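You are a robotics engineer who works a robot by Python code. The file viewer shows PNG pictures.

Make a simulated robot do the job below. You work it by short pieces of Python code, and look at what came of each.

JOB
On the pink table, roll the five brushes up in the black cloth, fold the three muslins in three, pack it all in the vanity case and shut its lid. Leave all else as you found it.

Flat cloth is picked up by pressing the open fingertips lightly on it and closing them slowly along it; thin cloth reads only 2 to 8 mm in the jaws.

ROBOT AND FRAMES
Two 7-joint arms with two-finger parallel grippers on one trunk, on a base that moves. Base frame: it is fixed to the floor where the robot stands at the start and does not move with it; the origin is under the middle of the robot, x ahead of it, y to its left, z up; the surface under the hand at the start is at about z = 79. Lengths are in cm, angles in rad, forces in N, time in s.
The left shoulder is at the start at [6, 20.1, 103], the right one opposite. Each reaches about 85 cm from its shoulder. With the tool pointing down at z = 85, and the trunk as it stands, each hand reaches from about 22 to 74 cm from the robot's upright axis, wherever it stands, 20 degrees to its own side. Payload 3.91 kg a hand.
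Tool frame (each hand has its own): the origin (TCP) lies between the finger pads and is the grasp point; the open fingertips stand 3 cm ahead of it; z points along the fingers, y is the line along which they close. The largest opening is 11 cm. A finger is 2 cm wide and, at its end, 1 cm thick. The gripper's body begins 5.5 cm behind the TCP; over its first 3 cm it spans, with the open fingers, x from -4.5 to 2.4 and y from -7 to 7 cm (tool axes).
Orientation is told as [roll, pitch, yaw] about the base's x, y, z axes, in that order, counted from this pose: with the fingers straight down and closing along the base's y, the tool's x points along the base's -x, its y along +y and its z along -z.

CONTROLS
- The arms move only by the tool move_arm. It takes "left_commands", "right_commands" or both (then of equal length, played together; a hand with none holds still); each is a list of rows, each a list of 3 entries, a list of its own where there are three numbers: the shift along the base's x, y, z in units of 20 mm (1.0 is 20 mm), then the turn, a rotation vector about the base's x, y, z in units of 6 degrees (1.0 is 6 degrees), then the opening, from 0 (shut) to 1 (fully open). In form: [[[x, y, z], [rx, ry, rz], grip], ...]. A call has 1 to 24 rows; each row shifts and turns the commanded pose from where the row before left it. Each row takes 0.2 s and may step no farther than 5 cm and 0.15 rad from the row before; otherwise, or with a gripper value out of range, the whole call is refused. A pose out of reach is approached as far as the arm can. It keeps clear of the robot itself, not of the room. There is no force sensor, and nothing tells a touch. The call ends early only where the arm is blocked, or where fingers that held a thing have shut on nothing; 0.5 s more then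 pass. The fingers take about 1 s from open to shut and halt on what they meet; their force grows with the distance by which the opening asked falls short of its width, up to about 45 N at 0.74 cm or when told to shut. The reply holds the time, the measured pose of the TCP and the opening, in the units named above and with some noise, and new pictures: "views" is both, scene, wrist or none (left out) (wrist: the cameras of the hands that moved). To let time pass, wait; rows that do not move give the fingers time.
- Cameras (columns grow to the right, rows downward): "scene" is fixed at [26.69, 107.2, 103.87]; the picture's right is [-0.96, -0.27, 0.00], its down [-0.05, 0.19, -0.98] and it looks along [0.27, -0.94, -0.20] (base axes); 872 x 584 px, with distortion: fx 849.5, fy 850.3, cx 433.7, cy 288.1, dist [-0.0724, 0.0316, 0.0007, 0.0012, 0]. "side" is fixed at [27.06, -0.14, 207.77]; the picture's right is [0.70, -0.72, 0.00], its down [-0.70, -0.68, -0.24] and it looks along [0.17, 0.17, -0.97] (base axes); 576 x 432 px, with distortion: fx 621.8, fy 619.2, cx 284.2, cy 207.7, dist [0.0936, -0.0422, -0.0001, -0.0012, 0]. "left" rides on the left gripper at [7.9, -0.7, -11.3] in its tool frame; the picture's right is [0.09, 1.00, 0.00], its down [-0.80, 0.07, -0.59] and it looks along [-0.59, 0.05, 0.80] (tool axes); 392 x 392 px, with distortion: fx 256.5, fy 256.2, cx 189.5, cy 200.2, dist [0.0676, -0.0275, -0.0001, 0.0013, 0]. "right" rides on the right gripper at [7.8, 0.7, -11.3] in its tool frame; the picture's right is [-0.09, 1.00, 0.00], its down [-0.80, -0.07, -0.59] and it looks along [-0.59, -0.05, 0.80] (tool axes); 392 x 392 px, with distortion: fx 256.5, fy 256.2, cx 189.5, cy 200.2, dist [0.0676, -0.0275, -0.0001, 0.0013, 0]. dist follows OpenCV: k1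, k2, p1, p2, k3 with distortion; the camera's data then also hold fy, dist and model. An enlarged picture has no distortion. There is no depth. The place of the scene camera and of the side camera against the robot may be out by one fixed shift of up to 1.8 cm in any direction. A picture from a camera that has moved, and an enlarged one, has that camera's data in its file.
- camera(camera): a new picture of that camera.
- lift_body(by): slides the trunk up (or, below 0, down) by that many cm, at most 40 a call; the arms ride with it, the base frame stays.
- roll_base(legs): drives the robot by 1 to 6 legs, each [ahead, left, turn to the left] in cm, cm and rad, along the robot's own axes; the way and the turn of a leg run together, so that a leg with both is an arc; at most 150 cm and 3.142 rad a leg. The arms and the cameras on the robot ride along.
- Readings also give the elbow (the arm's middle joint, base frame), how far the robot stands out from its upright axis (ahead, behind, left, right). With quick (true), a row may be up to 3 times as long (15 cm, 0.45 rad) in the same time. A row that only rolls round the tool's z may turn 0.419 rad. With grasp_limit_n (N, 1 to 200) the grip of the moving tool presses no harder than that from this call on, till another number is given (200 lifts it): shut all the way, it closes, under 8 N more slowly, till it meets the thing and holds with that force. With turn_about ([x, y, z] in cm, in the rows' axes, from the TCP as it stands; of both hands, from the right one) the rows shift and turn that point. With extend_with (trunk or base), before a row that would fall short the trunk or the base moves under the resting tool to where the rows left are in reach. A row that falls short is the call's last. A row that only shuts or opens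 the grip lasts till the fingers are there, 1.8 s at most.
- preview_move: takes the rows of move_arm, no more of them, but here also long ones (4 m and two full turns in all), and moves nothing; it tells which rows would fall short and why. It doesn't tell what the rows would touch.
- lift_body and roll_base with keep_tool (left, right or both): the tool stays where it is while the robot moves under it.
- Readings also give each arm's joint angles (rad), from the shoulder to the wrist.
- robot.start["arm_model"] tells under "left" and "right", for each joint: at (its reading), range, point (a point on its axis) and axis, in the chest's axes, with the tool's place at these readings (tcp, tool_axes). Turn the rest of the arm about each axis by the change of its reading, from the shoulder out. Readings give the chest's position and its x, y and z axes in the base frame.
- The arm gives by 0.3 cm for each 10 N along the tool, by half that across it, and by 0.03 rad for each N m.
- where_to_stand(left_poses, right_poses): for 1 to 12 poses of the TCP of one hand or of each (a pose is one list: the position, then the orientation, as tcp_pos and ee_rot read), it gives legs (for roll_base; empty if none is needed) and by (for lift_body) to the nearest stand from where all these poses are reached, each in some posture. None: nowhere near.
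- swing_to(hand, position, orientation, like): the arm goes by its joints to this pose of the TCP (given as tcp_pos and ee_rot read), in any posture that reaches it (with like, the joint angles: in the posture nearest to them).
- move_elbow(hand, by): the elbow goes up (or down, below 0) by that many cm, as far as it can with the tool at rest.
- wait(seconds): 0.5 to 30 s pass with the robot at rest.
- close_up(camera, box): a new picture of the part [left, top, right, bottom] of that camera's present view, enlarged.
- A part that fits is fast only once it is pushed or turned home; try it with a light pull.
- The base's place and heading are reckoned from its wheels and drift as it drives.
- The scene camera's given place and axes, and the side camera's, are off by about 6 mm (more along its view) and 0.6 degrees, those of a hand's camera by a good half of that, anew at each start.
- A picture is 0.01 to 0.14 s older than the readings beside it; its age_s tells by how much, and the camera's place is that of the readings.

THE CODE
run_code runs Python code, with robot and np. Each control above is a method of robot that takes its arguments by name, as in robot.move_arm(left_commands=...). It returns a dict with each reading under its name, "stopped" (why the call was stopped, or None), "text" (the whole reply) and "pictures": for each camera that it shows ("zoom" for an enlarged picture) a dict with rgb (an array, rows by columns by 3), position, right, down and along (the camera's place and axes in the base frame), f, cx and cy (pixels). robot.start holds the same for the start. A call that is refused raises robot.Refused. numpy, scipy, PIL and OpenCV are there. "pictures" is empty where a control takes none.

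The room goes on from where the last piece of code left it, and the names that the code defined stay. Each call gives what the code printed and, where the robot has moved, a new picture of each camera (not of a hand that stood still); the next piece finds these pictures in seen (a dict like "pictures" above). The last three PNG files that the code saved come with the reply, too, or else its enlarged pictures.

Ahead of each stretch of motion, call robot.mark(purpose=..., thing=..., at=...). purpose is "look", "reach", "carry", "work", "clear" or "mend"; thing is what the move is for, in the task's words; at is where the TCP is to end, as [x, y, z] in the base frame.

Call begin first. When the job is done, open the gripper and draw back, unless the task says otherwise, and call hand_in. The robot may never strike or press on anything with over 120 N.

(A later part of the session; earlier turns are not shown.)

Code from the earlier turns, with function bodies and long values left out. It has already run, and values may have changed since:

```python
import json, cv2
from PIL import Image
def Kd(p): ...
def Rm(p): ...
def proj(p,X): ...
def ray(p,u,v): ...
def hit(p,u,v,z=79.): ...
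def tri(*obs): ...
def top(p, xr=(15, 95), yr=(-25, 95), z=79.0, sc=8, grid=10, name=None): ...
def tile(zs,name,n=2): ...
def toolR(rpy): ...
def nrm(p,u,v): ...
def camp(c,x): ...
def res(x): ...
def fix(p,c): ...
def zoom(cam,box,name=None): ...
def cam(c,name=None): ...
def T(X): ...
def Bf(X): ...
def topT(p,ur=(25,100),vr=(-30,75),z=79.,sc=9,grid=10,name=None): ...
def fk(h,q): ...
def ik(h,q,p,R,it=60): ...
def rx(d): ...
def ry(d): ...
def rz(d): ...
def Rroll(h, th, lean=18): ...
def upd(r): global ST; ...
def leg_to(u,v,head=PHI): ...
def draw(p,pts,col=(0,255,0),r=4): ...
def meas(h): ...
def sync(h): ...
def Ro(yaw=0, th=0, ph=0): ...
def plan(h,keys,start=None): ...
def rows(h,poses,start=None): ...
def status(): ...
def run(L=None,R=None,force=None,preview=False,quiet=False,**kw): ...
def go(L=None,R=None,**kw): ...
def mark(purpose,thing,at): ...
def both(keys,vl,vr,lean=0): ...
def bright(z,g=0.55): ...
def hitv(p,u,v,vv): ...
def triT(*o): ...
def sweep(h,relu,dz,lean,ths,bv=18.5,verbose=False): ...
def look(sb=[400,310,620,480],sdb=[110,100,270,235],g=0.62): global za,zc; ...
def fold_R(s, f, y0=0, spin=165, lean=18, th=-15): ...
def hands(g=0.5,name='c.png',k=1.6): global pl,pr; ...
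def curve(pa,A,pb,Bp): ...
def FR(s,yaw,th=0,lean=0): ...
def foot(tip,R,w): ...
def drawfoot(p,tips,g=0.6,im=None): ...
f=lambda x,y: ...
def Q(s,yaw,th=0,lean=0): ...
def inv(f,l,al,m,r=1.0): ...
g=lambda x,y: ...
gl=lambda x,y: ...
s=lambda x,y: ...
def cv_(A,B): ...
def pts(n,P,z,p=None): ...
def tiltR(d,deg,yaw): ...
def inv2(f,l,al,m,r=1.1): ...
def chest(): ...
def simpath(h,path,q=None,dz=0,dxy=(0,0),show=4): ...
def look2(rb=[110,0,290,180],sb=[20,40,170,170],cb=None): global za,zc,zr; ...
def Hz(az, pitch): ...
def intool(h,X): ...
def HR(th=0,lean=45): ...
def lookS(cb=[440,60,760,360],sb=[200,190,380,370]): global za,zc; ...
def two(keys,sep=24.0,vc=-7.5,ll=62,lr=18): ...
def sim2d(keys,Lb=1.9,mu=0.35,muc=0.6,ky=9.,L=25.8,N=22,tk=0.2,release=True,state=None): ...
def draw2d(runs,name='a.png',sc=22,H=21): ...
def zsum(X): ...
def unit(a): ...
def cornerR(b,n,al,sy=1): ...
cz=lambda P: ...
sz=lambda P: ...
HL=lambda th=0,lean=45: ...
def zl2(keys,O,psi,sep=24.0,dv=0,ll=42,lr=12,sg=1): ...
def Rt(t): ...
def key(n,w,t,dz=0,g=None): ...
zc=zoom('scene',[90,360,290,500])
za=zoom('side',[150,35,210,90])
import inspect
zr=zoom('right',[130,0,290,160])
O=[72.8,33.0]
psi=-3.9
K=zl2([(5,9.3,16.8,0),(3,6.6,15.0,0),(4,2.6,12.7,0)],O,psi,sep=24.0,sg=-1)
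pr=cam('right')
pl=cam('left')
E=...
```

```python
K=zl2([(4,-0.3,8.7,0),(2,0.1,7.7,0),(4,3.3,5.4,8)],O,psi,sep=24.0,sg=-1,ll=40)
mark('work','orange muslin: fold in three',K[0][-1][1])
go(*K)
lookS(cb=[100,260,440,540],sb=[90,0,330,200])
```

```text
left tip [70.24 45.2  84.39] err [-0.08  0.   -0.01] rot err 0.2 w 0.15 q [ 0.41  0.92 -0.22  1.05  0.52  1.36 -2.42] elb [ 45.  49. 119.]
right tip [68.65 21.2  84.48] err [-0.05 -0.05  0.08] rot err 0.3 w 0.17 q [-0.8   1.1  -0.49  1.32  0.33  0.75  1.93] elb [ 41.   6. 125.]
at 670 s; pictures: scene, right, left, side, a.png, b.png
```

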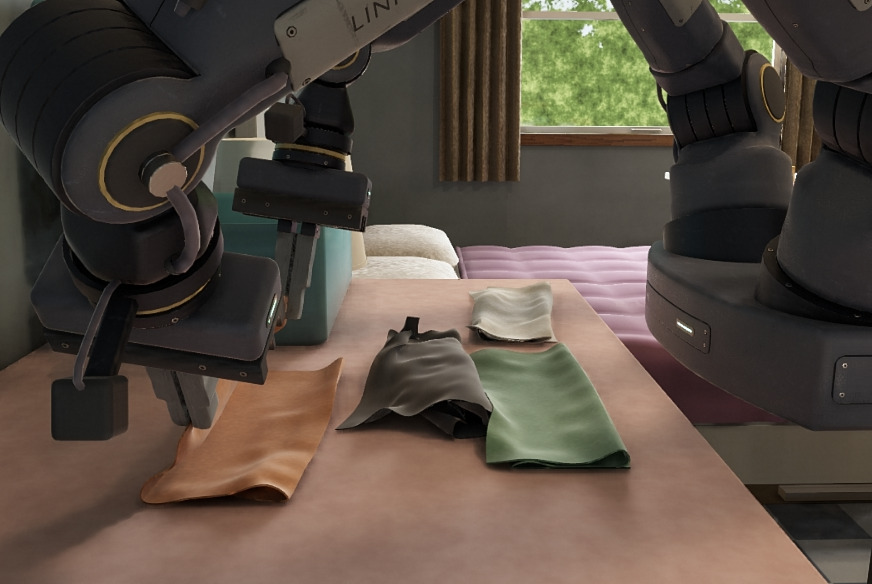

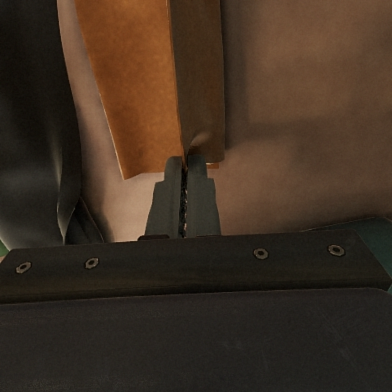

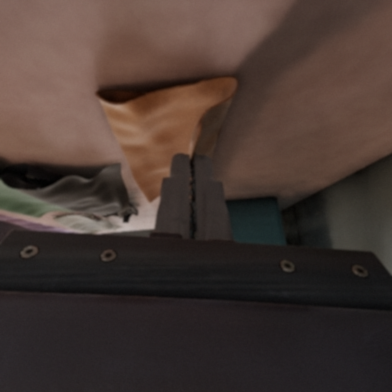

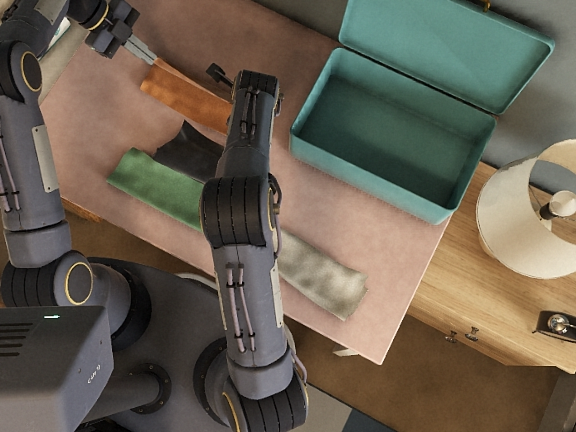

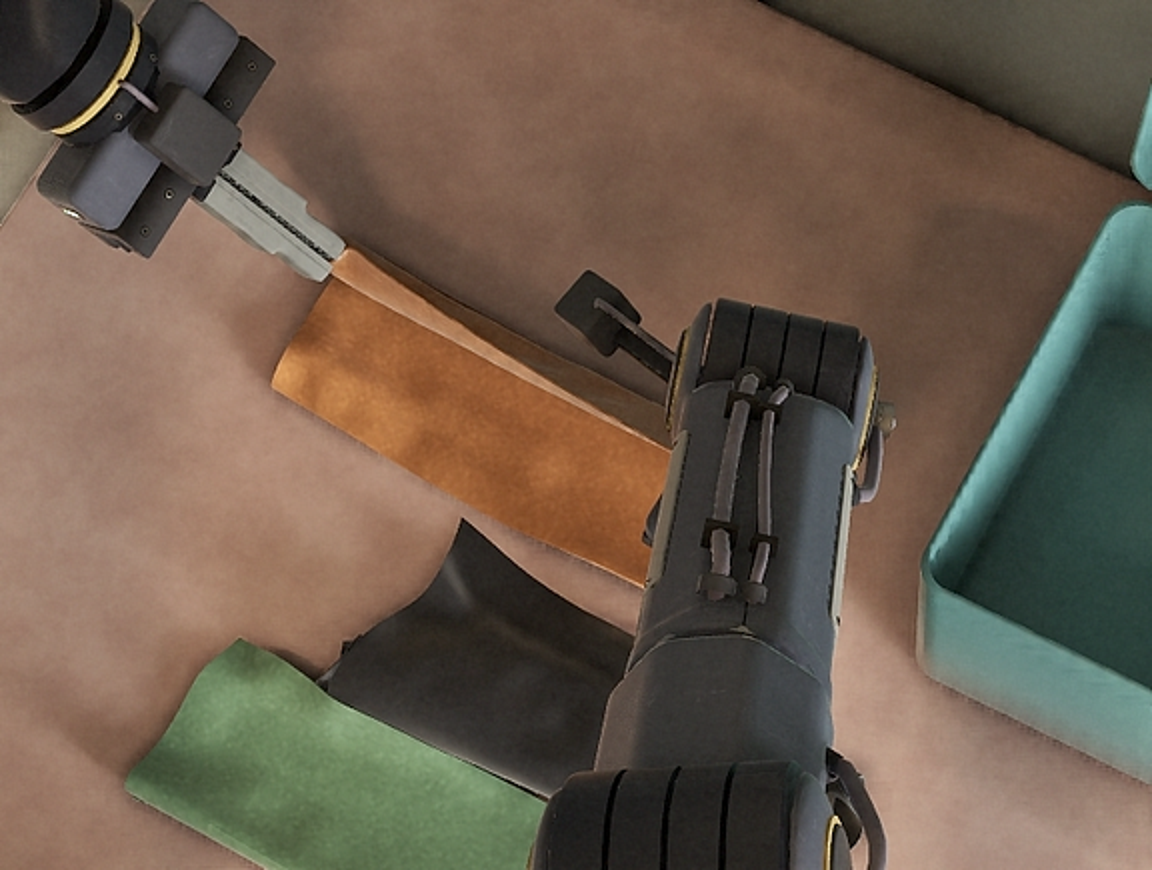

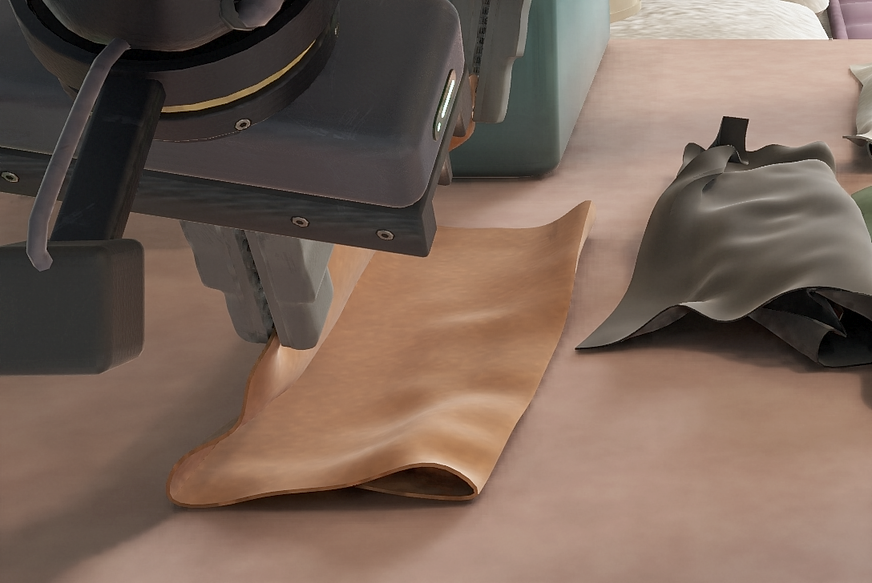

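```python
pr=cam('right'); pl=cam('left')
pts('2nd fold right',[(225,160),(223,80),(220,5)],80.1,pr)
pts('hem right',[(218,167)],79.3,pr)
pts('1st fold right',[(123,178),(100,90),(75,5)],80.0,pr)
pts('left cam',[(97,95),(237,80)],80.0,pl)
E=np.array([hitv(zc,*q,46.8) for q in [(477,485),(440,465),(400,470),(350,486),(260,497),(185,506),(168,490),(185,460),(235,430),(250,380),(275,338)]])
print(E.round(1)); print(np.cumsum(np.linalg.norm(np.diff(E,axis=0),axis=1)).round(1))
```

```text
2nd fold right [(72.0, 20.0), (72.4, 25.9), (72.6, 30.1)]
hem right [(71.5, 19.3)]
1st fold right [(63.6, 20.1), (63.8, 26.6), (63.8, 31.3)]
left cam [(65.1, 47.0), (73.3, 47.4)]
[[64.8 46.8 79.8]
 [65.8 46.8 80.4]
 [67.  46.8 80.2]
 [68.4 46.8 79.7]
 [71.  46.8 79.4]
 [73.2 46.8 79.1]
 [73.6 46.8 79.6]
 [73.1 46.8 80.6]
 [71.6 46.8 81.5]
 [71.1 46.8 83. ]
 [70.3 46.8 84.2]]
[ 1.2  2.4  3.9  6.5  8.7  9.4 10.5 12.2 13.8 15.3]
at 670 s; pictures: none, as the robot has not moved
```

```python
K=zl2([(4,5.9,2.6,16),(2,6.4,2.2,20)],O,psi,sep=24.0,sg=-1,ll=40)
K2=zl2([(3,7.1,2.3,20,dict(g=1.4)),(2,8.3,3.9,20,dict(g=1.6)),(3,9.0,8.5,12,dict(g=2.5,sep=25,ll=32))],O,psi,sep=24.0,sg=-1,ll=40)
KL2=K2[0]+[(10,[68.8,43.4,89],Ro(-3.5,0,5),4.8)]; KR2=K2[1]+[(10,[67.6,23.4,89],Ro(-3.5,0,-5),4.8)]
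simpath('left',plan('left',K[0]+KL2),show=4); simpath('right',plan('right',K[1]+KR2),show=4)
go(K[0]+KL2,K[1]+KR2,preview=True)
```

```text
3 [68. 45. 82.] q [ 0.52  0.84 -0.16  1.27  0.58  1.19 -2.68] e 0.000 elb [ 43.  50. 120.] wr [64. 61. 99.]
7 [67. 45. 81.] q [ 0.57  0.81 -0.12  1.35  0.61  1.13 -2.78] e 0.000 elb [ 42.  51. 120.] wr [62. 61. 98.]
11 [65. 46. 84.] q [ 0.51  0.7  -0.19  1.43  0.57  1.14 -2.71] e 0.000 elb [ 41.  49. 124.] wr [ 60.  60. 102.]
15 [65. 46. 88.] q [ 0.27  0.57 -0.37  1.51  0.48  1.05 -2.2 ] e 0.000 elb [ 39.  44. 128.] wr [ 61.  56. 109.]
19 [67. 44. 89.] q [-0.05  0.6  -0.61  1.52  0.39  0.95 -1.38] e 0.000 elb [ 41.  39. 129.] wr [ 63.  50. 111.]
23 [69. 43. 89.] q [-0.27  0.78 -0.85  1.36  0.37  1.11 -0.59] e 0.000 elb [ 45.  32. 127.] wr [ 69.  45. 112.]
3 [66. 21. 82.] q [-0.94  1.09 -0.52  1.55  0.32  0.45  1.98] e 0.000 elb [ 39.   7. 126.] wr [ 59.  17. 104.]
7 [65. 21. 81.] q [-0.99  1.09 -0.54  1.63  0.33  0.34  2.  ] e 0.000 elb [ 38.   8. 126.] wr [ 57.  17. 103.]
11 [63. 21. 84.] q [-1.04  1.01 -0.56  1.65  0.32  0.44  2.02] e 0.000 elb [ 36.   7. 128.] wr [ 56.  17. 106.]
15 [63. 21. 88.] q [-0.93  0.93 -0.47  1.52  0.22  0.7   1.75] e 0.000 elb [ 38.   3. 129.] wr [ 60.  17. 111.]
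19 [66. 22. 89.] q [-0.78  1.   -0.3   1.28  0.07  0.93  1.23] e 0.000 elb [ 42.   2. 127.] wr [ 64.  18. 112.]
23 [68. 23. 89.] q [-0.7   1.11 -0.17  1.03 -0.08  1.16  0.71] e 0.000 elb [ 45.   3. 123.] wr [ 68.  21. 112.]
left rows 24 max step 2.04 0.170
right rows 24 max step 1.97 0.156
every row is in reach
at 670 s; pictures: scene, side
```

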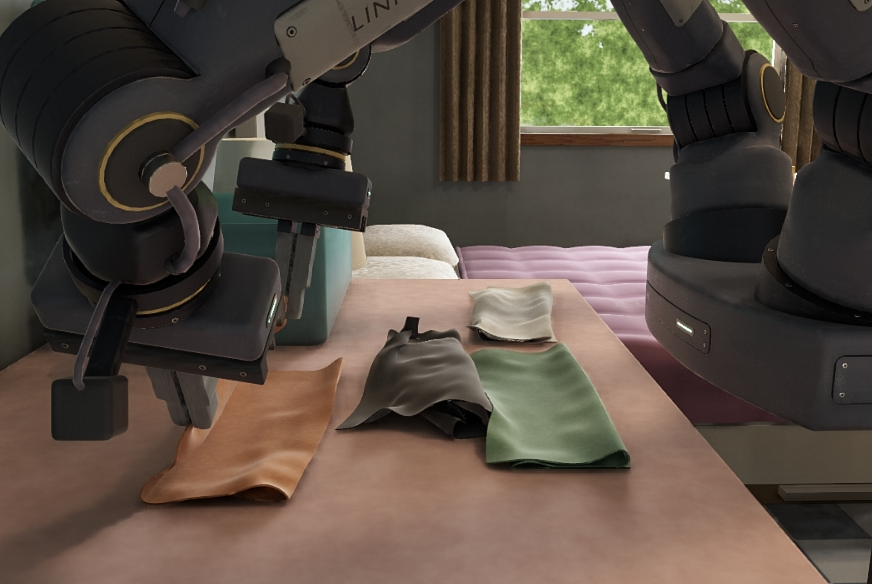

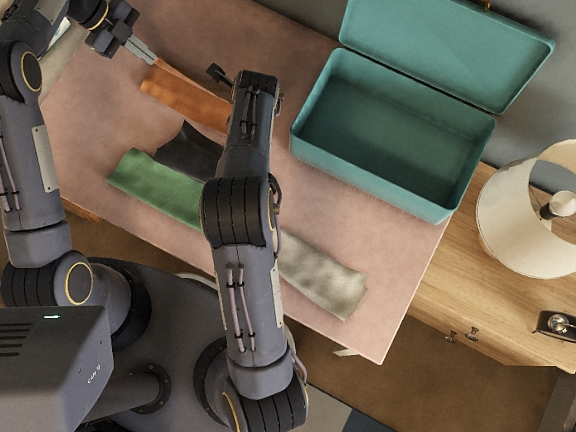

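```python
mark('work','orange muslin: fold in three',K[0][-1][1])
go(*K,quiet=True)
mark('clear','orange muslin',K2[0][-1][1])
go(*K2)
lookS(cb=[100,260,440,540],sb=[90,0,330,200])
```

```text
left tip [64.67 46.08 87.53] err [-0.   -0.    0.03] rot err 0.2 w 2.5 q [ 0.37  0.64 -0.26  1.43  0.47  1.14 -2.52] elb [ 39.  48. 126.]
right tip [62.99 21.13 87.62] err [ 0.02 -0.02  0.12] rot err 0.1 w 2.47 q [-0.98  0.95 -0.55  1.59  0.33  0.62  1.97] elb [ 36.   6. 129.]
at 674 s; pictures: scene, right, left, side, a.png, b.png
```

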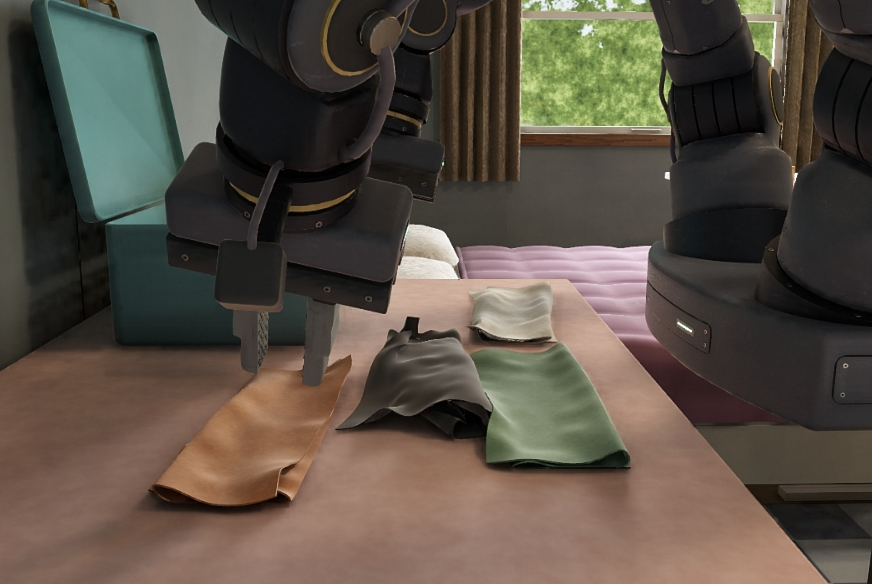

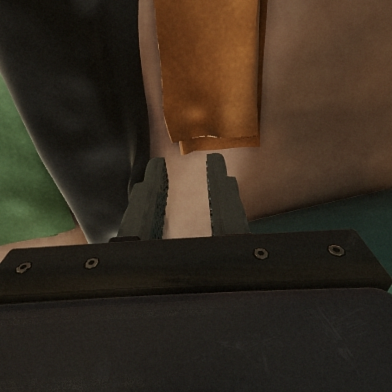

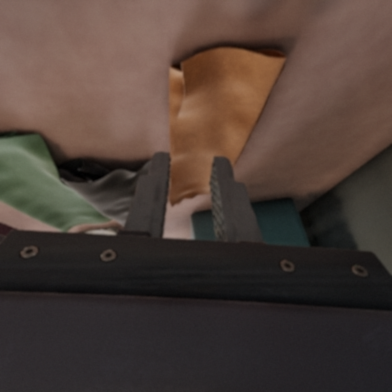

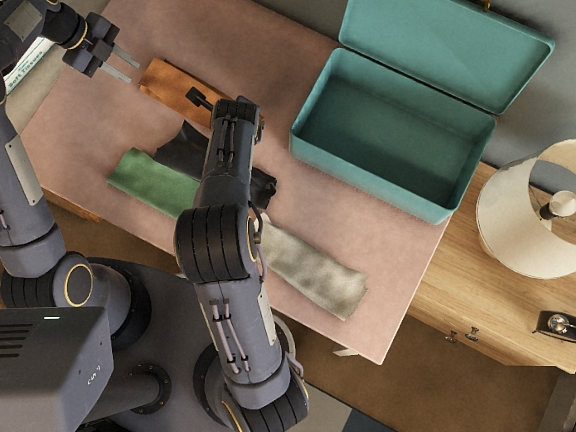

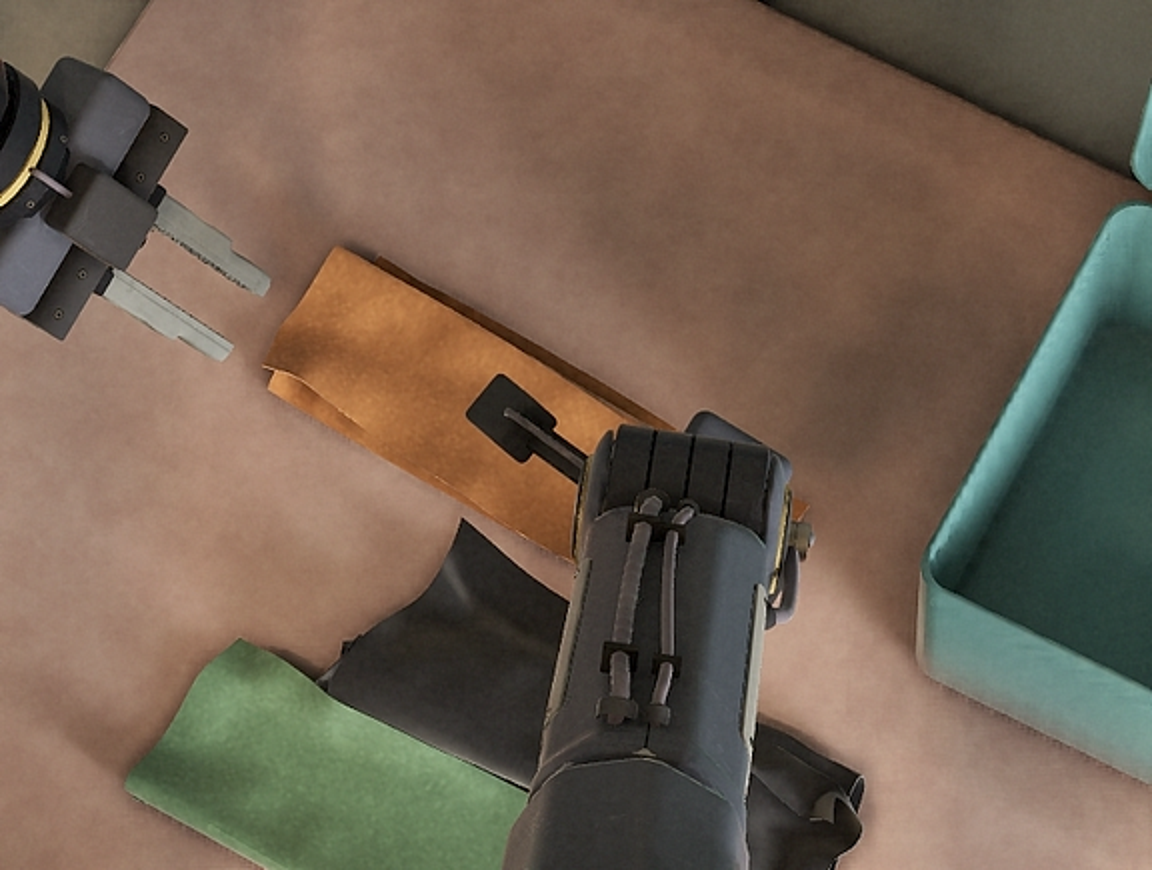

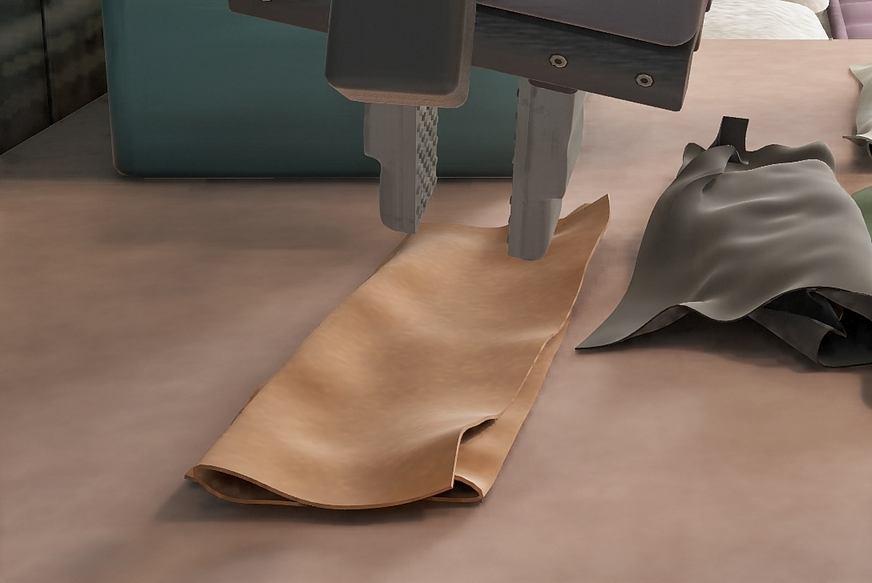

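```python
pr=cam('right'); pl=cam('left')
zr=zoom('right',[120,0,300,180]); Image.fromarray(bright(zr,0.7)).resize((784,784),Image.BICUBIC).save('c.png')
pts('right cam: top corner near, fold corner, 2nd fold corner, hem corner',[(172,141),(183,153),(258,133),(260,147)],79.8,pr)
pts('right cam: near edge, far edge',[(161,70),(156,5),(259,70),(260,5),(266,5)],79.8,pr)
pts('left cam',[(171,70),(183,61),(215,47),(285,56)],79.8,pl)
pts('side',[(a/2,b/2) for a,b in [(268,387),(265,367),(338,246),(378,257),(570,560),(675,428)]],79.8,za)
pts('scene',[(483,497),(452,487),(340,508),(190,475),(608,197),(415,225)],79.8,zc)
print(za['rgb'].shape)
za=zoom('side',[270,20,530,240]); Image.fromarray(bright(za,0.8)).resize((za['rgb'].shape[1]*2,za['rgb'].shape[0]*2),Image.BICUBIC).save('a.png'); print(za['rgb'].shape)
```

```text
right cam: top corner near, fold corner, 2nd fold corner, hem corner [(63.0, 21.5), (63.8, 20.3), (71.2, 20.7), (71.4, 19.3)]
right cam: near edge, far edge [(63.2, 27.2), (63.7, 31.3), (71.5, 25.9), (71.7, 30.4), (72.2, 30.3)]
left cam [(64.6, 46.5), (65.4, 47.1), (67.6, 47.8), (72.9, 46.4)]
side [(64.6, 46.5), (65.5, 47.2), (73.0, 47.4), (73.4, 45.3), (63.5, 28.5), (72.2, 27.3)]
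scene [(64.5, 47.7), (65.4, 47.0), (68.3, 48.3), (73.2, 46.1), (63.5, 17.0), (71.5, 21.3)]
(435, 576, 3)
(435, 576, 3)
at 674 s; pictures: c.png, a.png
```

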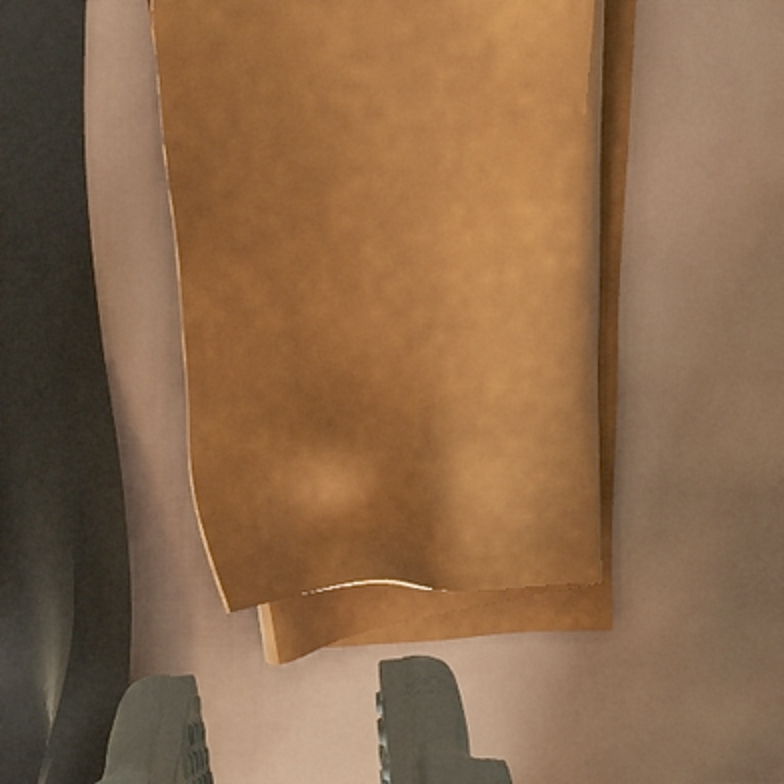

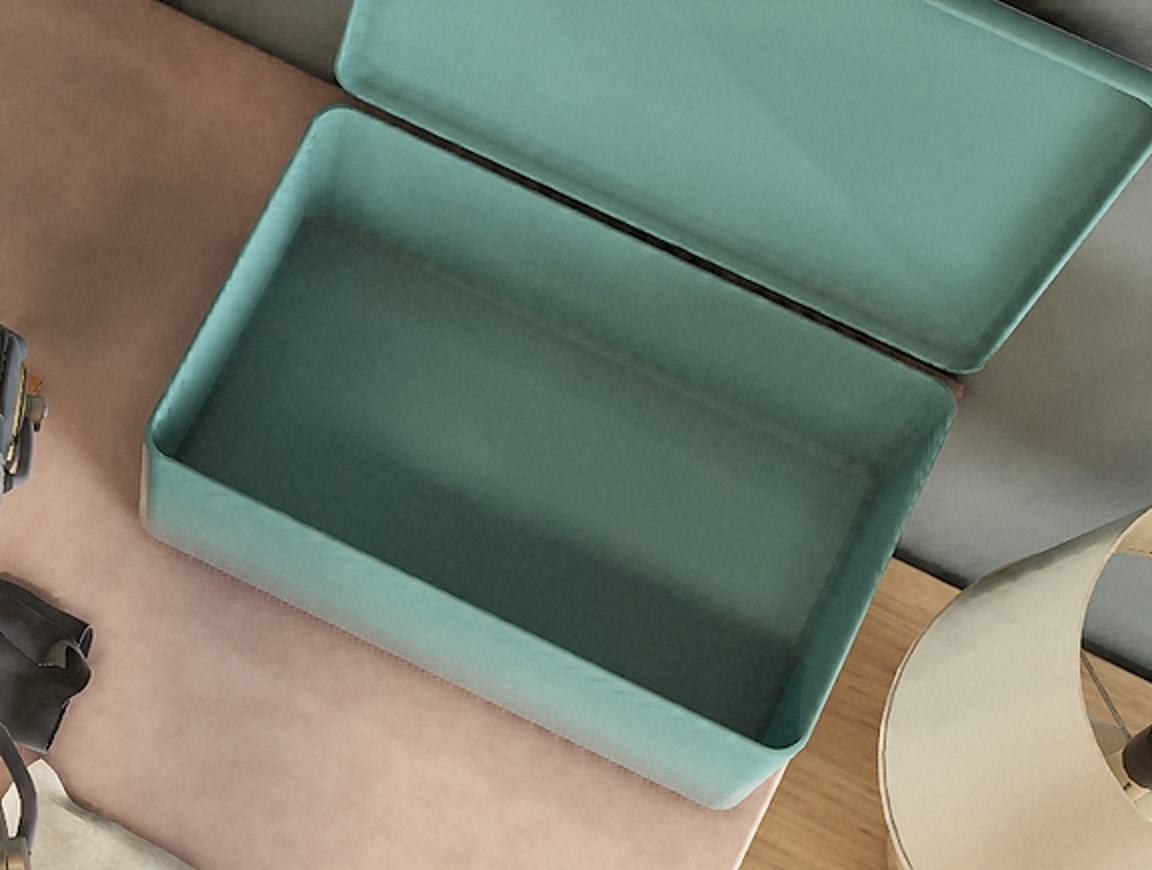

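```python
h2=lambda P:[(a/2,b/2) for a,b in P]
pts('rim front',h2([(175,461),(450,596),(760,745)]),91.5,za)
pts('rim left',h2([(155,415),(230,270),(312,122)]),91.5,za)
pts('rim back',h2([(355,110),(650,243),(940,380)]),91.5,za)
pts('rim right',h2([(955,415),(880,575),(805,738)]),91.5,za)
for z in(79.3,79.8): pts('floor',h2([(310,215),(878,480),(178,455),(760,735)]),z,za)
pts('outer bottom',h2([(160,540),(710,805)]),79.0,za)
# packing poses
for ph in(0,6):
    KL=[(12,[68.6,41.2,88],Ro(-3,0,ph),0),(8,[69,30,99],None,0),(12,[73,1.3,99],Ro(0,0,ph),0),(8,[73,1.3,80],None,0)]
    KR=[(12,[67.7,26.0,88],Ro(-3,0,-ph),0),(8,[68.2,14.8,99],None,0),(12,[73,-14,99],Ro(0,0,-ph),0),(8,[73,-14,80],None,0)]
    simpath('left',plan('left',KL),show=4); simpath('right',plan('right',KR),show=4)
    go(KL,KR,preview=True)
```

```text
rim front [(66.7, 8.9), (66.7, -6.2), (66.9, -22.7)]
rim left [(68.4, 10.9), (77.2, 11.2), (86.5, 11.2)]
rim back [(88.1, 9.6), (88.4, -7.0), (88.4, -23.0)]
rim right [(87.0, -24.4), (77.5, -24.4), (68.2, -24.5)]
floor [(87.6, 10.8), (87.9, -23.8), (71.4, 10.8), (71.7, -23.9)]
floor [(87.4, 10.8), (87.7, -23.7), (71.2, 10.7), (71.5, -23.9)]
outer bottom [(66.6, 9.5), (67.1, -23.2)]
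3 [66. 45. 88.] q [ 0.16  0.56 -0.43  1.56  0.45  0.92 -1.93] e 0.000 elb [ 39.  43. 129.] wr [ 61.  53. 109.]
7 [68. 43. 88.] q [-0.16  0.63 -0.68  1.56  0.36  0.86 -1.19] e 0.000 elb [ 41.  36. 130.] wr [ 64.  47. 111.]
11 [69. 41. 88.] q [-0.38  0.82 -0.9   1.43  0.34  1.03 -0.51] e 0.000 elb [ 45.  29. 128.] wr [ 69.  41. 111.]
15 [69. 37. 94.] q [-0.53  0.77 -0.95  1.39  0.3   1.16 -0.39] e 0.000 elb [ 42.  27. 130.] wr [ 69.  37. 117.]
19 [69. 30. 99.] q [-0.7   0.76 -0.97  1.31  0.28  1.3  -0.23] e 0.000 elb [ 39.  25. 131.] wr [ 69.  30. 122.]
23 [70. 19. 99.] q [-0.81  0.88 -0.93  1.2   0.34  1.35 -0.03] e 0.000 elb [ 40.  20. 129.] wr [ 70.  19. 122.]
27 [72.  7. 99.] q [-0.83  1.09 -0.87  0.86  0.42  1.5   0.22] e 0.000 elb [ 42.  15. 125.] wr [ 72.   7. 122.]
31 [73.  1. 99.] q [-0.79  1.23 -0.84  0.57  0.46  1.62  0.38] e 0.001 elb [ 44.  13. 121.] wr [ 73.   1. 122.]
35 [73.  1. 90.] q [-0.81  1.29 -0.82  0.77  0.48  1.4   0.33] e 0.000 elb [ 44.  11. 119.] wr [ 73.   1. 114.]
39 [73.  1. 80.] q [-0.78  1.43 -0.78  0.85  0.52  1.19  0.3 ] e 0.001 elb [ 45.  10. 115.] wr [ 73.   1. 103.]
3 [64. 23. 88.] q [-0.89  1.   -0.42  1.38  0.18  0.82  1.6 ] e 0.000 elb [ 40.   4. 127.] wr [ 62.  19. 111.]
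7 [66. 25. 88.] q [-0.8   1.12 -0.3   1.09  0.04  1.07  1.19] e 0.000 elb [ 43.   5. 124.] wr [ 66.  23. 111.]
11 [68. 26. 88.] q [-0.76  1.24 -0.21  0.85 -0.09  1.28  0.75] e 0.000 elb [ 45.   7. 120.] wr [ 68.  26. 111.]
15 [68. 22. 94.] q [-0.74  1.1  -0.22  0.91 -0.1   1.35  0.7 ] e 0.000 elb [ 44.   4. 124.] wr [ 68.  22. 117.]
19 [68. 15. 99.] q [-0.69  0.9  -0.25  1.03 -0.12  1.4   0.61] e 0.000 elb [ 42.  -1. 128.] wr [ 68.  15. 122.]
23 [70.  4. 99.] q [-0.55  0.76 -0.27  1.18 -0.16  1.34  0.42] e 0.000 elb [ 41.  -7. 130.] wr [ 70.   4. 122.]
27 [72. -8. 99.] q [-0.34  0.68 -0.3   1.17 -0.17  1.35  0.16] e 0.000 elb [ 42. -12. 129.] wr [ 72.  -8. 122.]
31 [ 73. -14.  99.] q [-0.23  0.68 -0.31  1.1  -0.17  1.37  0.02] e 0.000 elb [ 42. -15. 129.] wr [ 73. -14. 122.]
35 [ 73. -14.  90.] q [-0.18  0.76 -0.31  1.23 -0.16  1.15  0.02] e 0.000 elb [ 45. -15. 127.] wr [ 73. -14. 114.]
39 [ 73. -14.  80.] q [-0.11  0.92 -0.3   1.3  -0.15  0.91  0.02] e 0.001 elb [ 48. -14. 123.] wr [ 73. -14. 103.]
left rows 40 max step 3.33 0.144
right rows 40 max step 3.33 0.132
every row is in reach
3 [66. 45. 88.] q [ 0.18  0.58 -0.42  1.53  0.46  0.98 -1.93] e 0.000 elb [ 40.  43. 128.] wr [ 61.  54. 109.]
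7 [68. 43. 88.] q [-0.09  0.64 -0.64  1.51  0.4   0.94 -1.23] e 0.000 elb [ 42.  38. 129.] wr [ 64.  49. 110.]
11 [69. 41. 88.] q [-0.29  0.79 -0.84  1.4   0.39  1.08 -0.57] e 0.000 elb [ 45.  32. 127.] wr [ 69.  44. 111.]
15 [69. 37. 94.] q [-0.45  0.73 -0.88  1.38  0.34  1.19 -0.44] e 0.000 elb [ 42.  30. 130.] wr [ 69.  39. 117.]
19 [69. 30. 99.] q [-0.62  0.71 -0.9   1.31  0.31  1.3  -0.27] e 0.000 elb [ 40.  27. 131.] wr [ 69.  32. 122.]
23 [70. 19. 99.] q [-0.75  0.83 -0.86  1.22  0.37  1.33 -0.06] e 0.000 elb [ 40.  22. 130.] wr [ 70.  22. 122.]
27 [72.  7. 99.] q [-0.8   1.03 -0.8   0.93  0.44  1.43  0.19] e 0.000 elb [ 42.  17. 126.] wr [ 72.  10. 122.]
31 [73.  1. 99.] q [-0.78  1.17 -0.77  0.68  0.48  1.53  0.34] e 0.000 elb [ 44.  14. 123.] wr [ 73.   4. 122.]
35 [73.  1. 90.] q [-0.79  1.23 -0.75  0.86  0.5   1.31  0.28] e 0.000 elb [ 44.  13. 121.] wr [ 73.   4. 114.]
39 [73.  1. 80.] q [-0.74  1.37 -0.71  0.93  0.55  1.1   0.23] e 0.001 elb [ 46.  12. 117.] wr [ 73.   4. 103.]
3 [64. 23. 88.] q [-0.88  0.98 -0.4   1.42  0.18  0.77  1.58] e 0.000 elb [ 40.   4. 128.] wr [ 61.  18. 110.]
7 [66. 25. 88.] q [-0.77  1.08 -0.27  1.17  0.06  0.97  1.16] e 0.000 elb [ 43.   4. 125.] wr [ 65.  21. 111.]
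11 [68. 26. 88.] q [-0.71  1.18 -0.16  0.95 -0.06  1.17  0.72] e 0.000 elb [ 45.   5. 122.] wr [ 68.  24. 111.]
15 [68. 22. 94.] q [-0.7   1.04 -0.17  1.   -0.07  1.25  0.68] e 0.000 elb [ 44.   1. 125.] wr [ 68.  20. 117.]
19 [68. 15. 99.] q [-0.64  0.85 -0.19  1.1  -0.09  1.32  0.58] e 0.000 elb [ 42.  -4. 129.] wr [ 68.  12. 122.]
23 [70.  4. 99.] q [-0.48  0.72 -0.21  1.21 -0.11  1.29  0.38] e 0.000 elb [ 41.  -9. 130.] wr [ 70.   2. 122.]
27 [72. -8. 99.] q [-0.26  0.66 -0.23  1.17 -0.12  1.34  0.12] e 0.000 elb [ 42. -14. 129.] wr [ 72. -11. 122.]
31 [ 73. -14.  99.] q [-0.15  0.67 -0.24  1.09 -0.11  1.38 -0.02] e 0.000 elb [ 42. -16. 128.] wr [ 73. -16. 122.]
35 [ 73. -14.  90.] q [-0.1   0.75 -0.24  1.22 -0.1   1.16 -0.04] e 0.000 elb [ 44. -17. 126.] wr [ 73. -16. 114.]
39 [ 73. -14.  80.] q [-0.02  0.9  -0.23  1.29 -0.09  0.93 -0.07] e 0.001 elb [ 48. -17. 122.] wr [ 73. -16. 103.]
left rows 40 max step 3.33 0.142
right rows 40 max step 3.33 0.131
every row is in reach
at 674 s; pictures: scene, side
```

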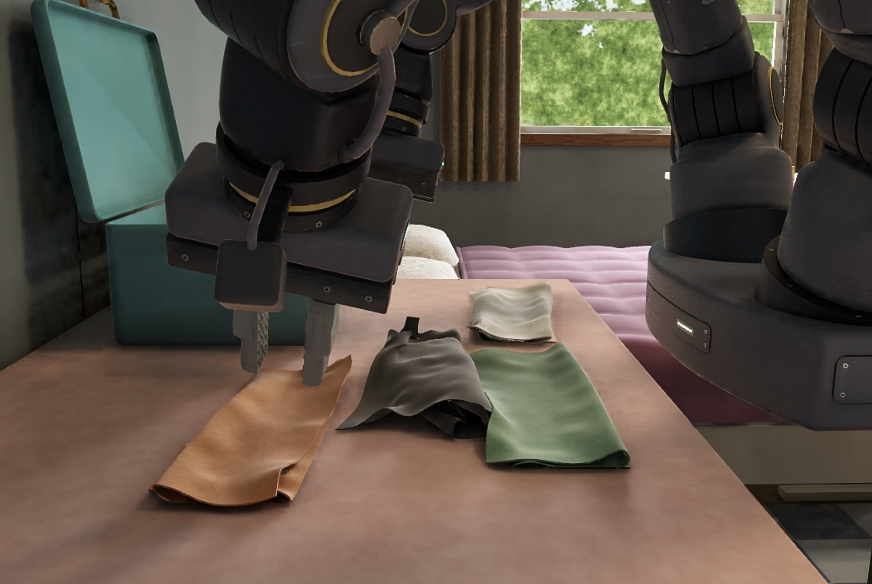

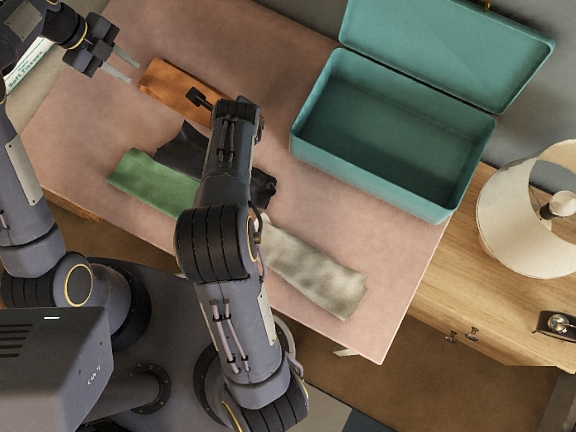

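```python
ps=cam('scene'); print('scene cam T',T(ps['position']))
zc=zoom('scene',[140,120,460,400]); im=bright(zc,0.5).copy()
p,R=meas('left'); print(p,R.round(2))
def toolpt(h,x,y,zup):
    p,R=meas(h); return p+R@np.array([x,y,-zup])
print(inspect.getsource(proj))
for x,y,zu,c in [(2.4,5.3,8.5,(255,0,0)),(2.4,-5.3,8.5,(255,0,0)),(2.4,7,8.5,(0,255,0)),(2.4,-7,8.5,(0,255,0)),(2.4,5.3,14,(255,255,0)),(2.4,-5.3,14,(255,255,0)),(7.9,-0.7,14.3,(0,255,255)),(0,0,0,(255,0,255))]:
    q=proj(zc,Bf(toolpt('left',x,y,zu))); cv2.circle(im,(int(q[0]),int(q[1])),4,c,-1)
Image.fromarray(im).save('b.png')
```

```text
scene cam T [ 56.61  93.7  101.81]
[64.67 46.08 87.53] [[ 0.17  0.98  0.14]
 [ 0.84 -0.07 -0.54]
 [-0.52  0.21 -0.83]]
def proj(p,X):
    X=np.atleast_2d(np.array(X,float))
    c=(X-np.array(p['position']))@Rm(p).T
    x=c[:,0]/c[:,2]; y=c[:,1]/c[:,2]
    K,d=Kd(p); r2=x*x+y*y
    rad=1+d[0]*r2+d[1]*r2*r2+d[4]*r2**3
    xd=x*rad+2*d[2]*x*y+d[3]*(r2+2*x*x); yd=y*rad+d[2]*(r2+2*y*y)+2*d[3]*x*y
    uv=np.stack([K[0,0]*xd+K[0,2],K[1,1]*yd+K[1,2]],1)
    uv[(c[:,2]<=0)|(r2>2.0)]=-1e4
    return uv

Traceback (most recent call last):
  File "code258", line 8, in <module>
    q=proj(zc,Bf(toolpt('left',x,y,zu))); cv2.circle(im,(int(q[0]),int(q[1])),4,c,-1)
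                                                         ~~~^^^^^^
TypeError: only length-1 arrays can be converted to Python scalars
at 674 s; pictures: 984_zoom.png
```

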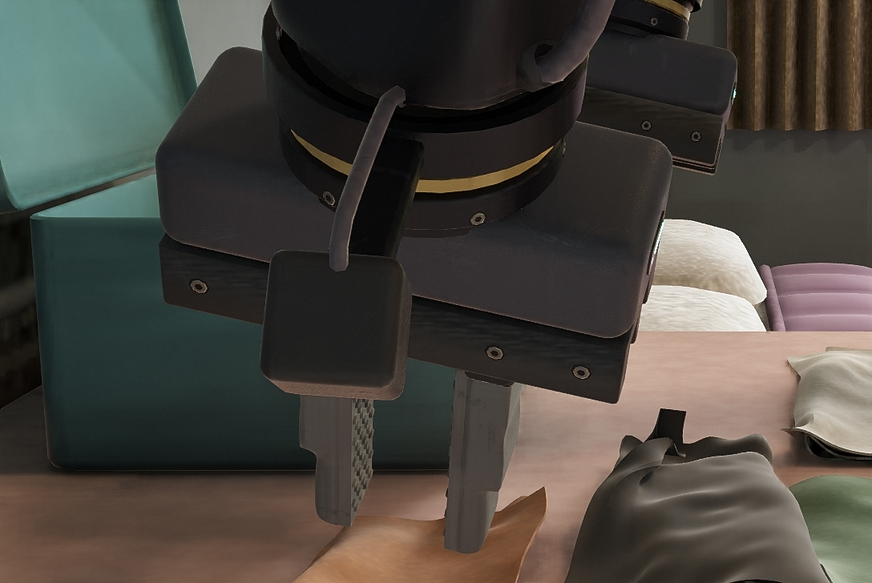

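```python
im=bright(zc,0.5).copy()
for x,y,zu,c in [(2.4,5.3,8.5,(255,0,0)),(2.4,-5.3,8.5,(255,0,0)),(2.4,7,8.5,(0,255,0)),(2.4,-7,8.5,(0,255,0)),(2.4,5.3,14,(255,255,0)),(2.4,-5.3,14,(255,255,0)),(7.9,-0.7,14.3,(0,255,255)),(0,0,0,(255,0,255))]:
    q=proj(zc,Bf(toolpt('left',x,y,zu)))[0]; cv2.circle(im,(int(q[0]),int(q[1])),4,c,-1)
Image.fromarray(im).save('b.png')
```

```text
at 674 s; pictures: b.png
```

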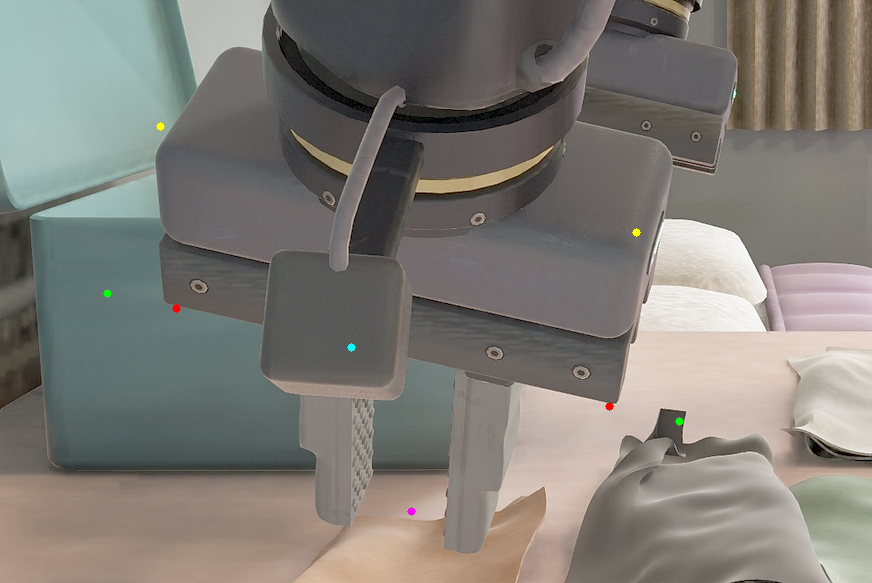

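```python
def strip(c,psi,half,z,ph=0,th=0):
    ey=np.array([-np.sin(np.radians(psi)),np.cos(np.radians(psi))]); c=np.array(c,float)
    return ([*(c+ey*half),z],Ro(psi,th,ph)),([*(c-ey*half),z],Ro(psi,th,-ph))
def sk(keys):
    KL=[];KR=[]
    for k in keys:
        n,c,psi,half,z,g=k[:6]; o=k[6] if len(k)>6 else {}
        a,b=strip(c,psi,half,z,o.get('ph',0),o.get('th',0)); KL.append((n,a[0],a[1],g)); KR.append((n,b[0],b[1],g))
    return KL,KR
cO=[68.1,33.25]; pO=-3.2
K=sk([(12,cO,pO,9.6,85.0,4.4),(4,cO,pO,9.6,81.2,4.4)])
mark('reach','orange muslin',K[0][-1][1])
go(*K)
lookS(cb=[100,260,440,540],sb=[90,0,330,200]); hands(0.6)
```

```text
left tip [68.58 42.81 81.17] err [-0.06 -0.03 -0.03] rot err 0.1 w 4.5 q [-0.29  0.97 -0.86  1.42  0.44  0.9  -0.58] elb [ 47.  30. 124.]
right tip [67.53 23.65 81.3 ] err [-0.03 -0.01  0.1 ] rot err 0.2 w 4.27 q [-0.68  1.27 -0.21  1.   -0.1   1.07  0.72] elb [ 45.   7. 119.]
at 678 s; pictures: scene, right, left, side, a.png, b.png, c.png
```

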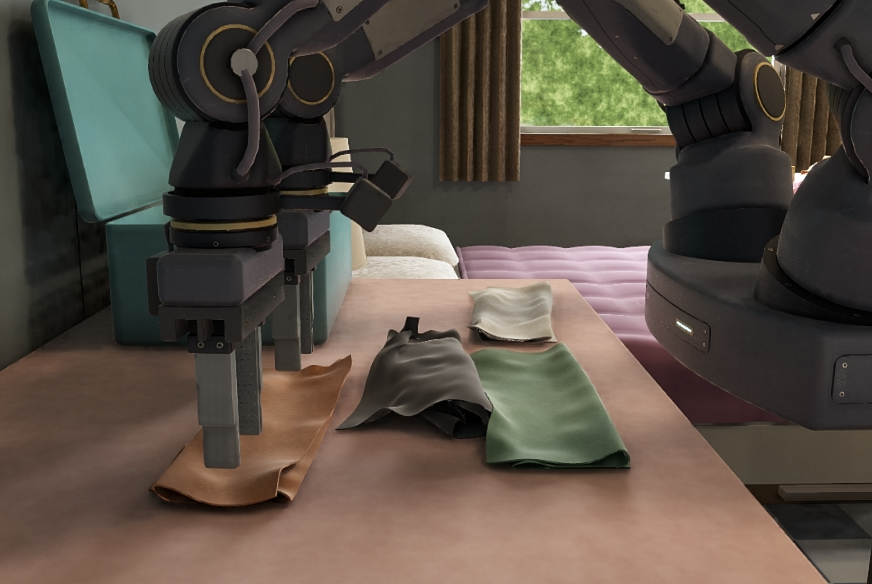

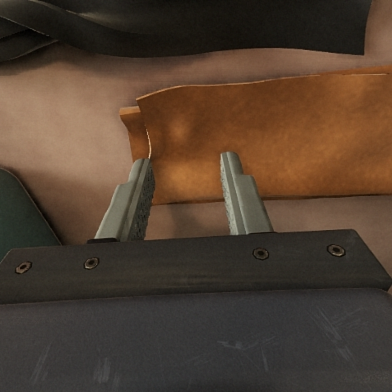

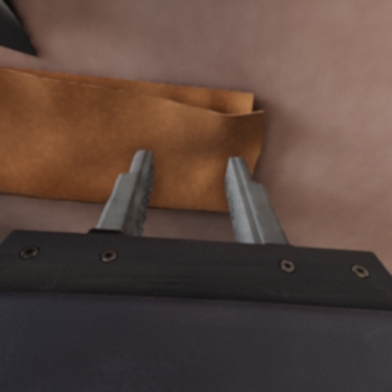

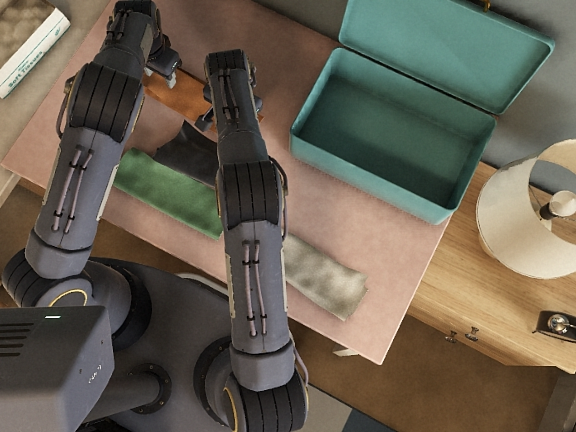

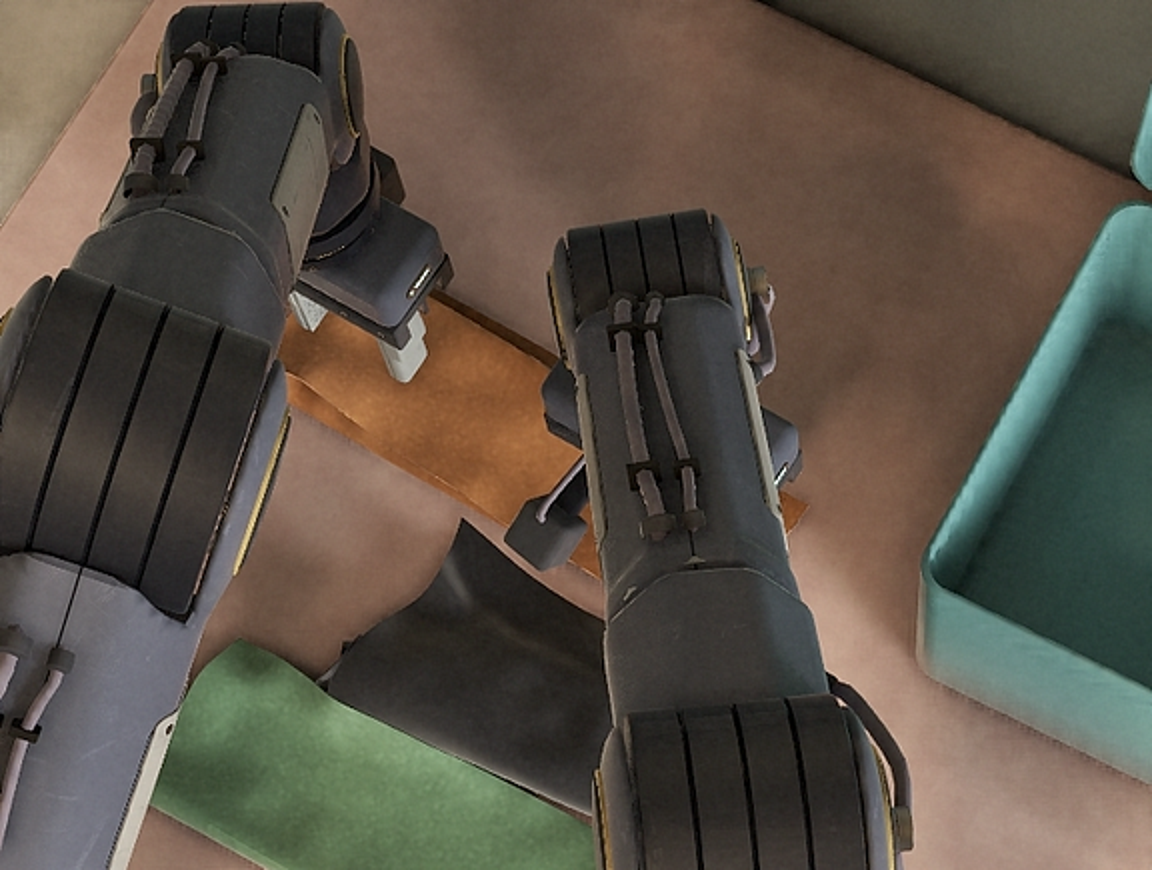

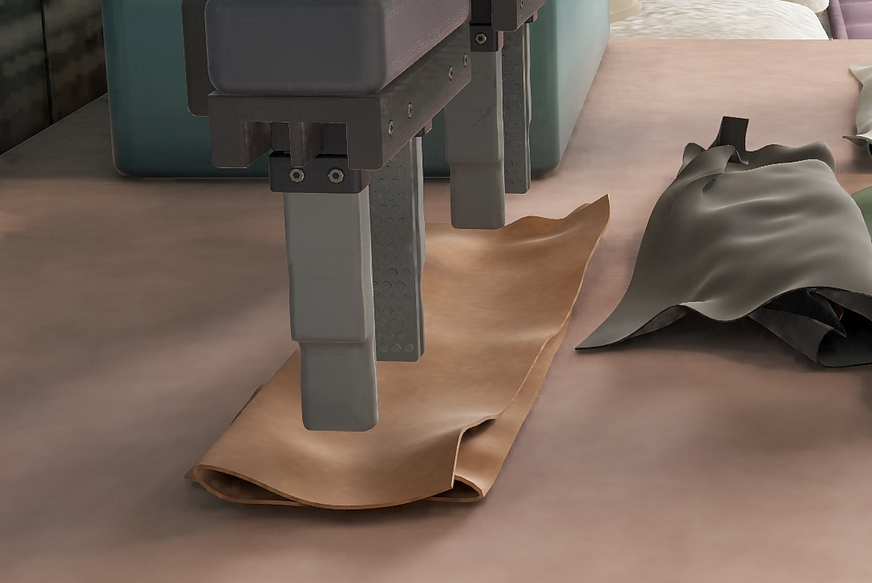

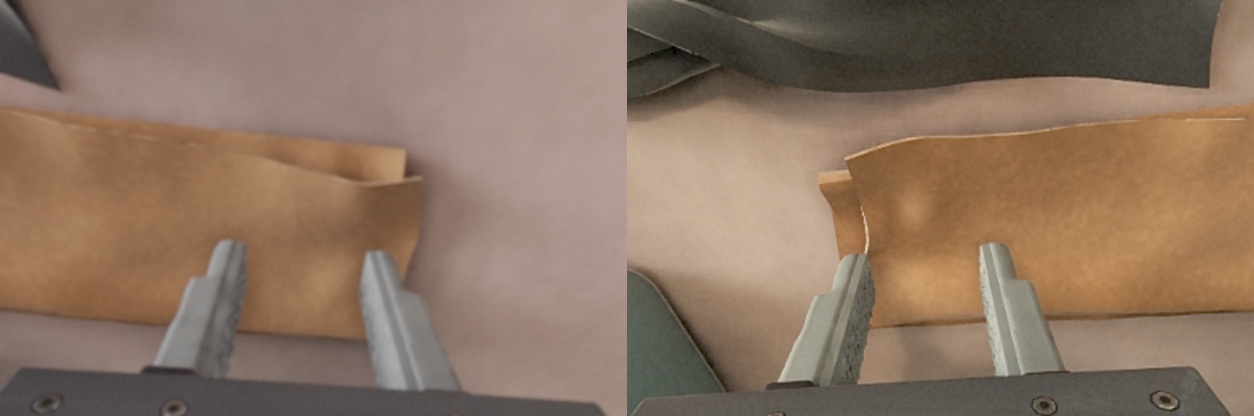

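```python
K=sk([(3,cO,pO,9.55,79.25,4.4),(1,cO,pO,9.55,79.25,4.2),(9,cO,pO,7.8,79.25,0.8),(2,cO,pO,7.75,79.25,0)])
mark('reach','orange muslin',K[0][-1][1])
go(*K,force=200)
lookS(cb=[100,260,440,540],sb=[90,0,330,200]); hands(0.6)
```

```text
left tip [68.49 41.04 79.42] err [-0.04  0.05  0.17] rot err 0.3 w 0.31 q [-0.32  1.01 -0.86  1.44  0.47  0.86 -0.57] elb [ 48.  29. 123.]
right tip [67.63 25.43 79.36] err [-0.03 -0.09  0.11] rot err 0.2 w 0.21 q [-0.69  1.35 -0.2   0.92 -0.09  1.08  0.73] elb [ 46.   8. 117.]
at 683 s; pictures: scene, right, left, side, a.png, b.png, c.png
```

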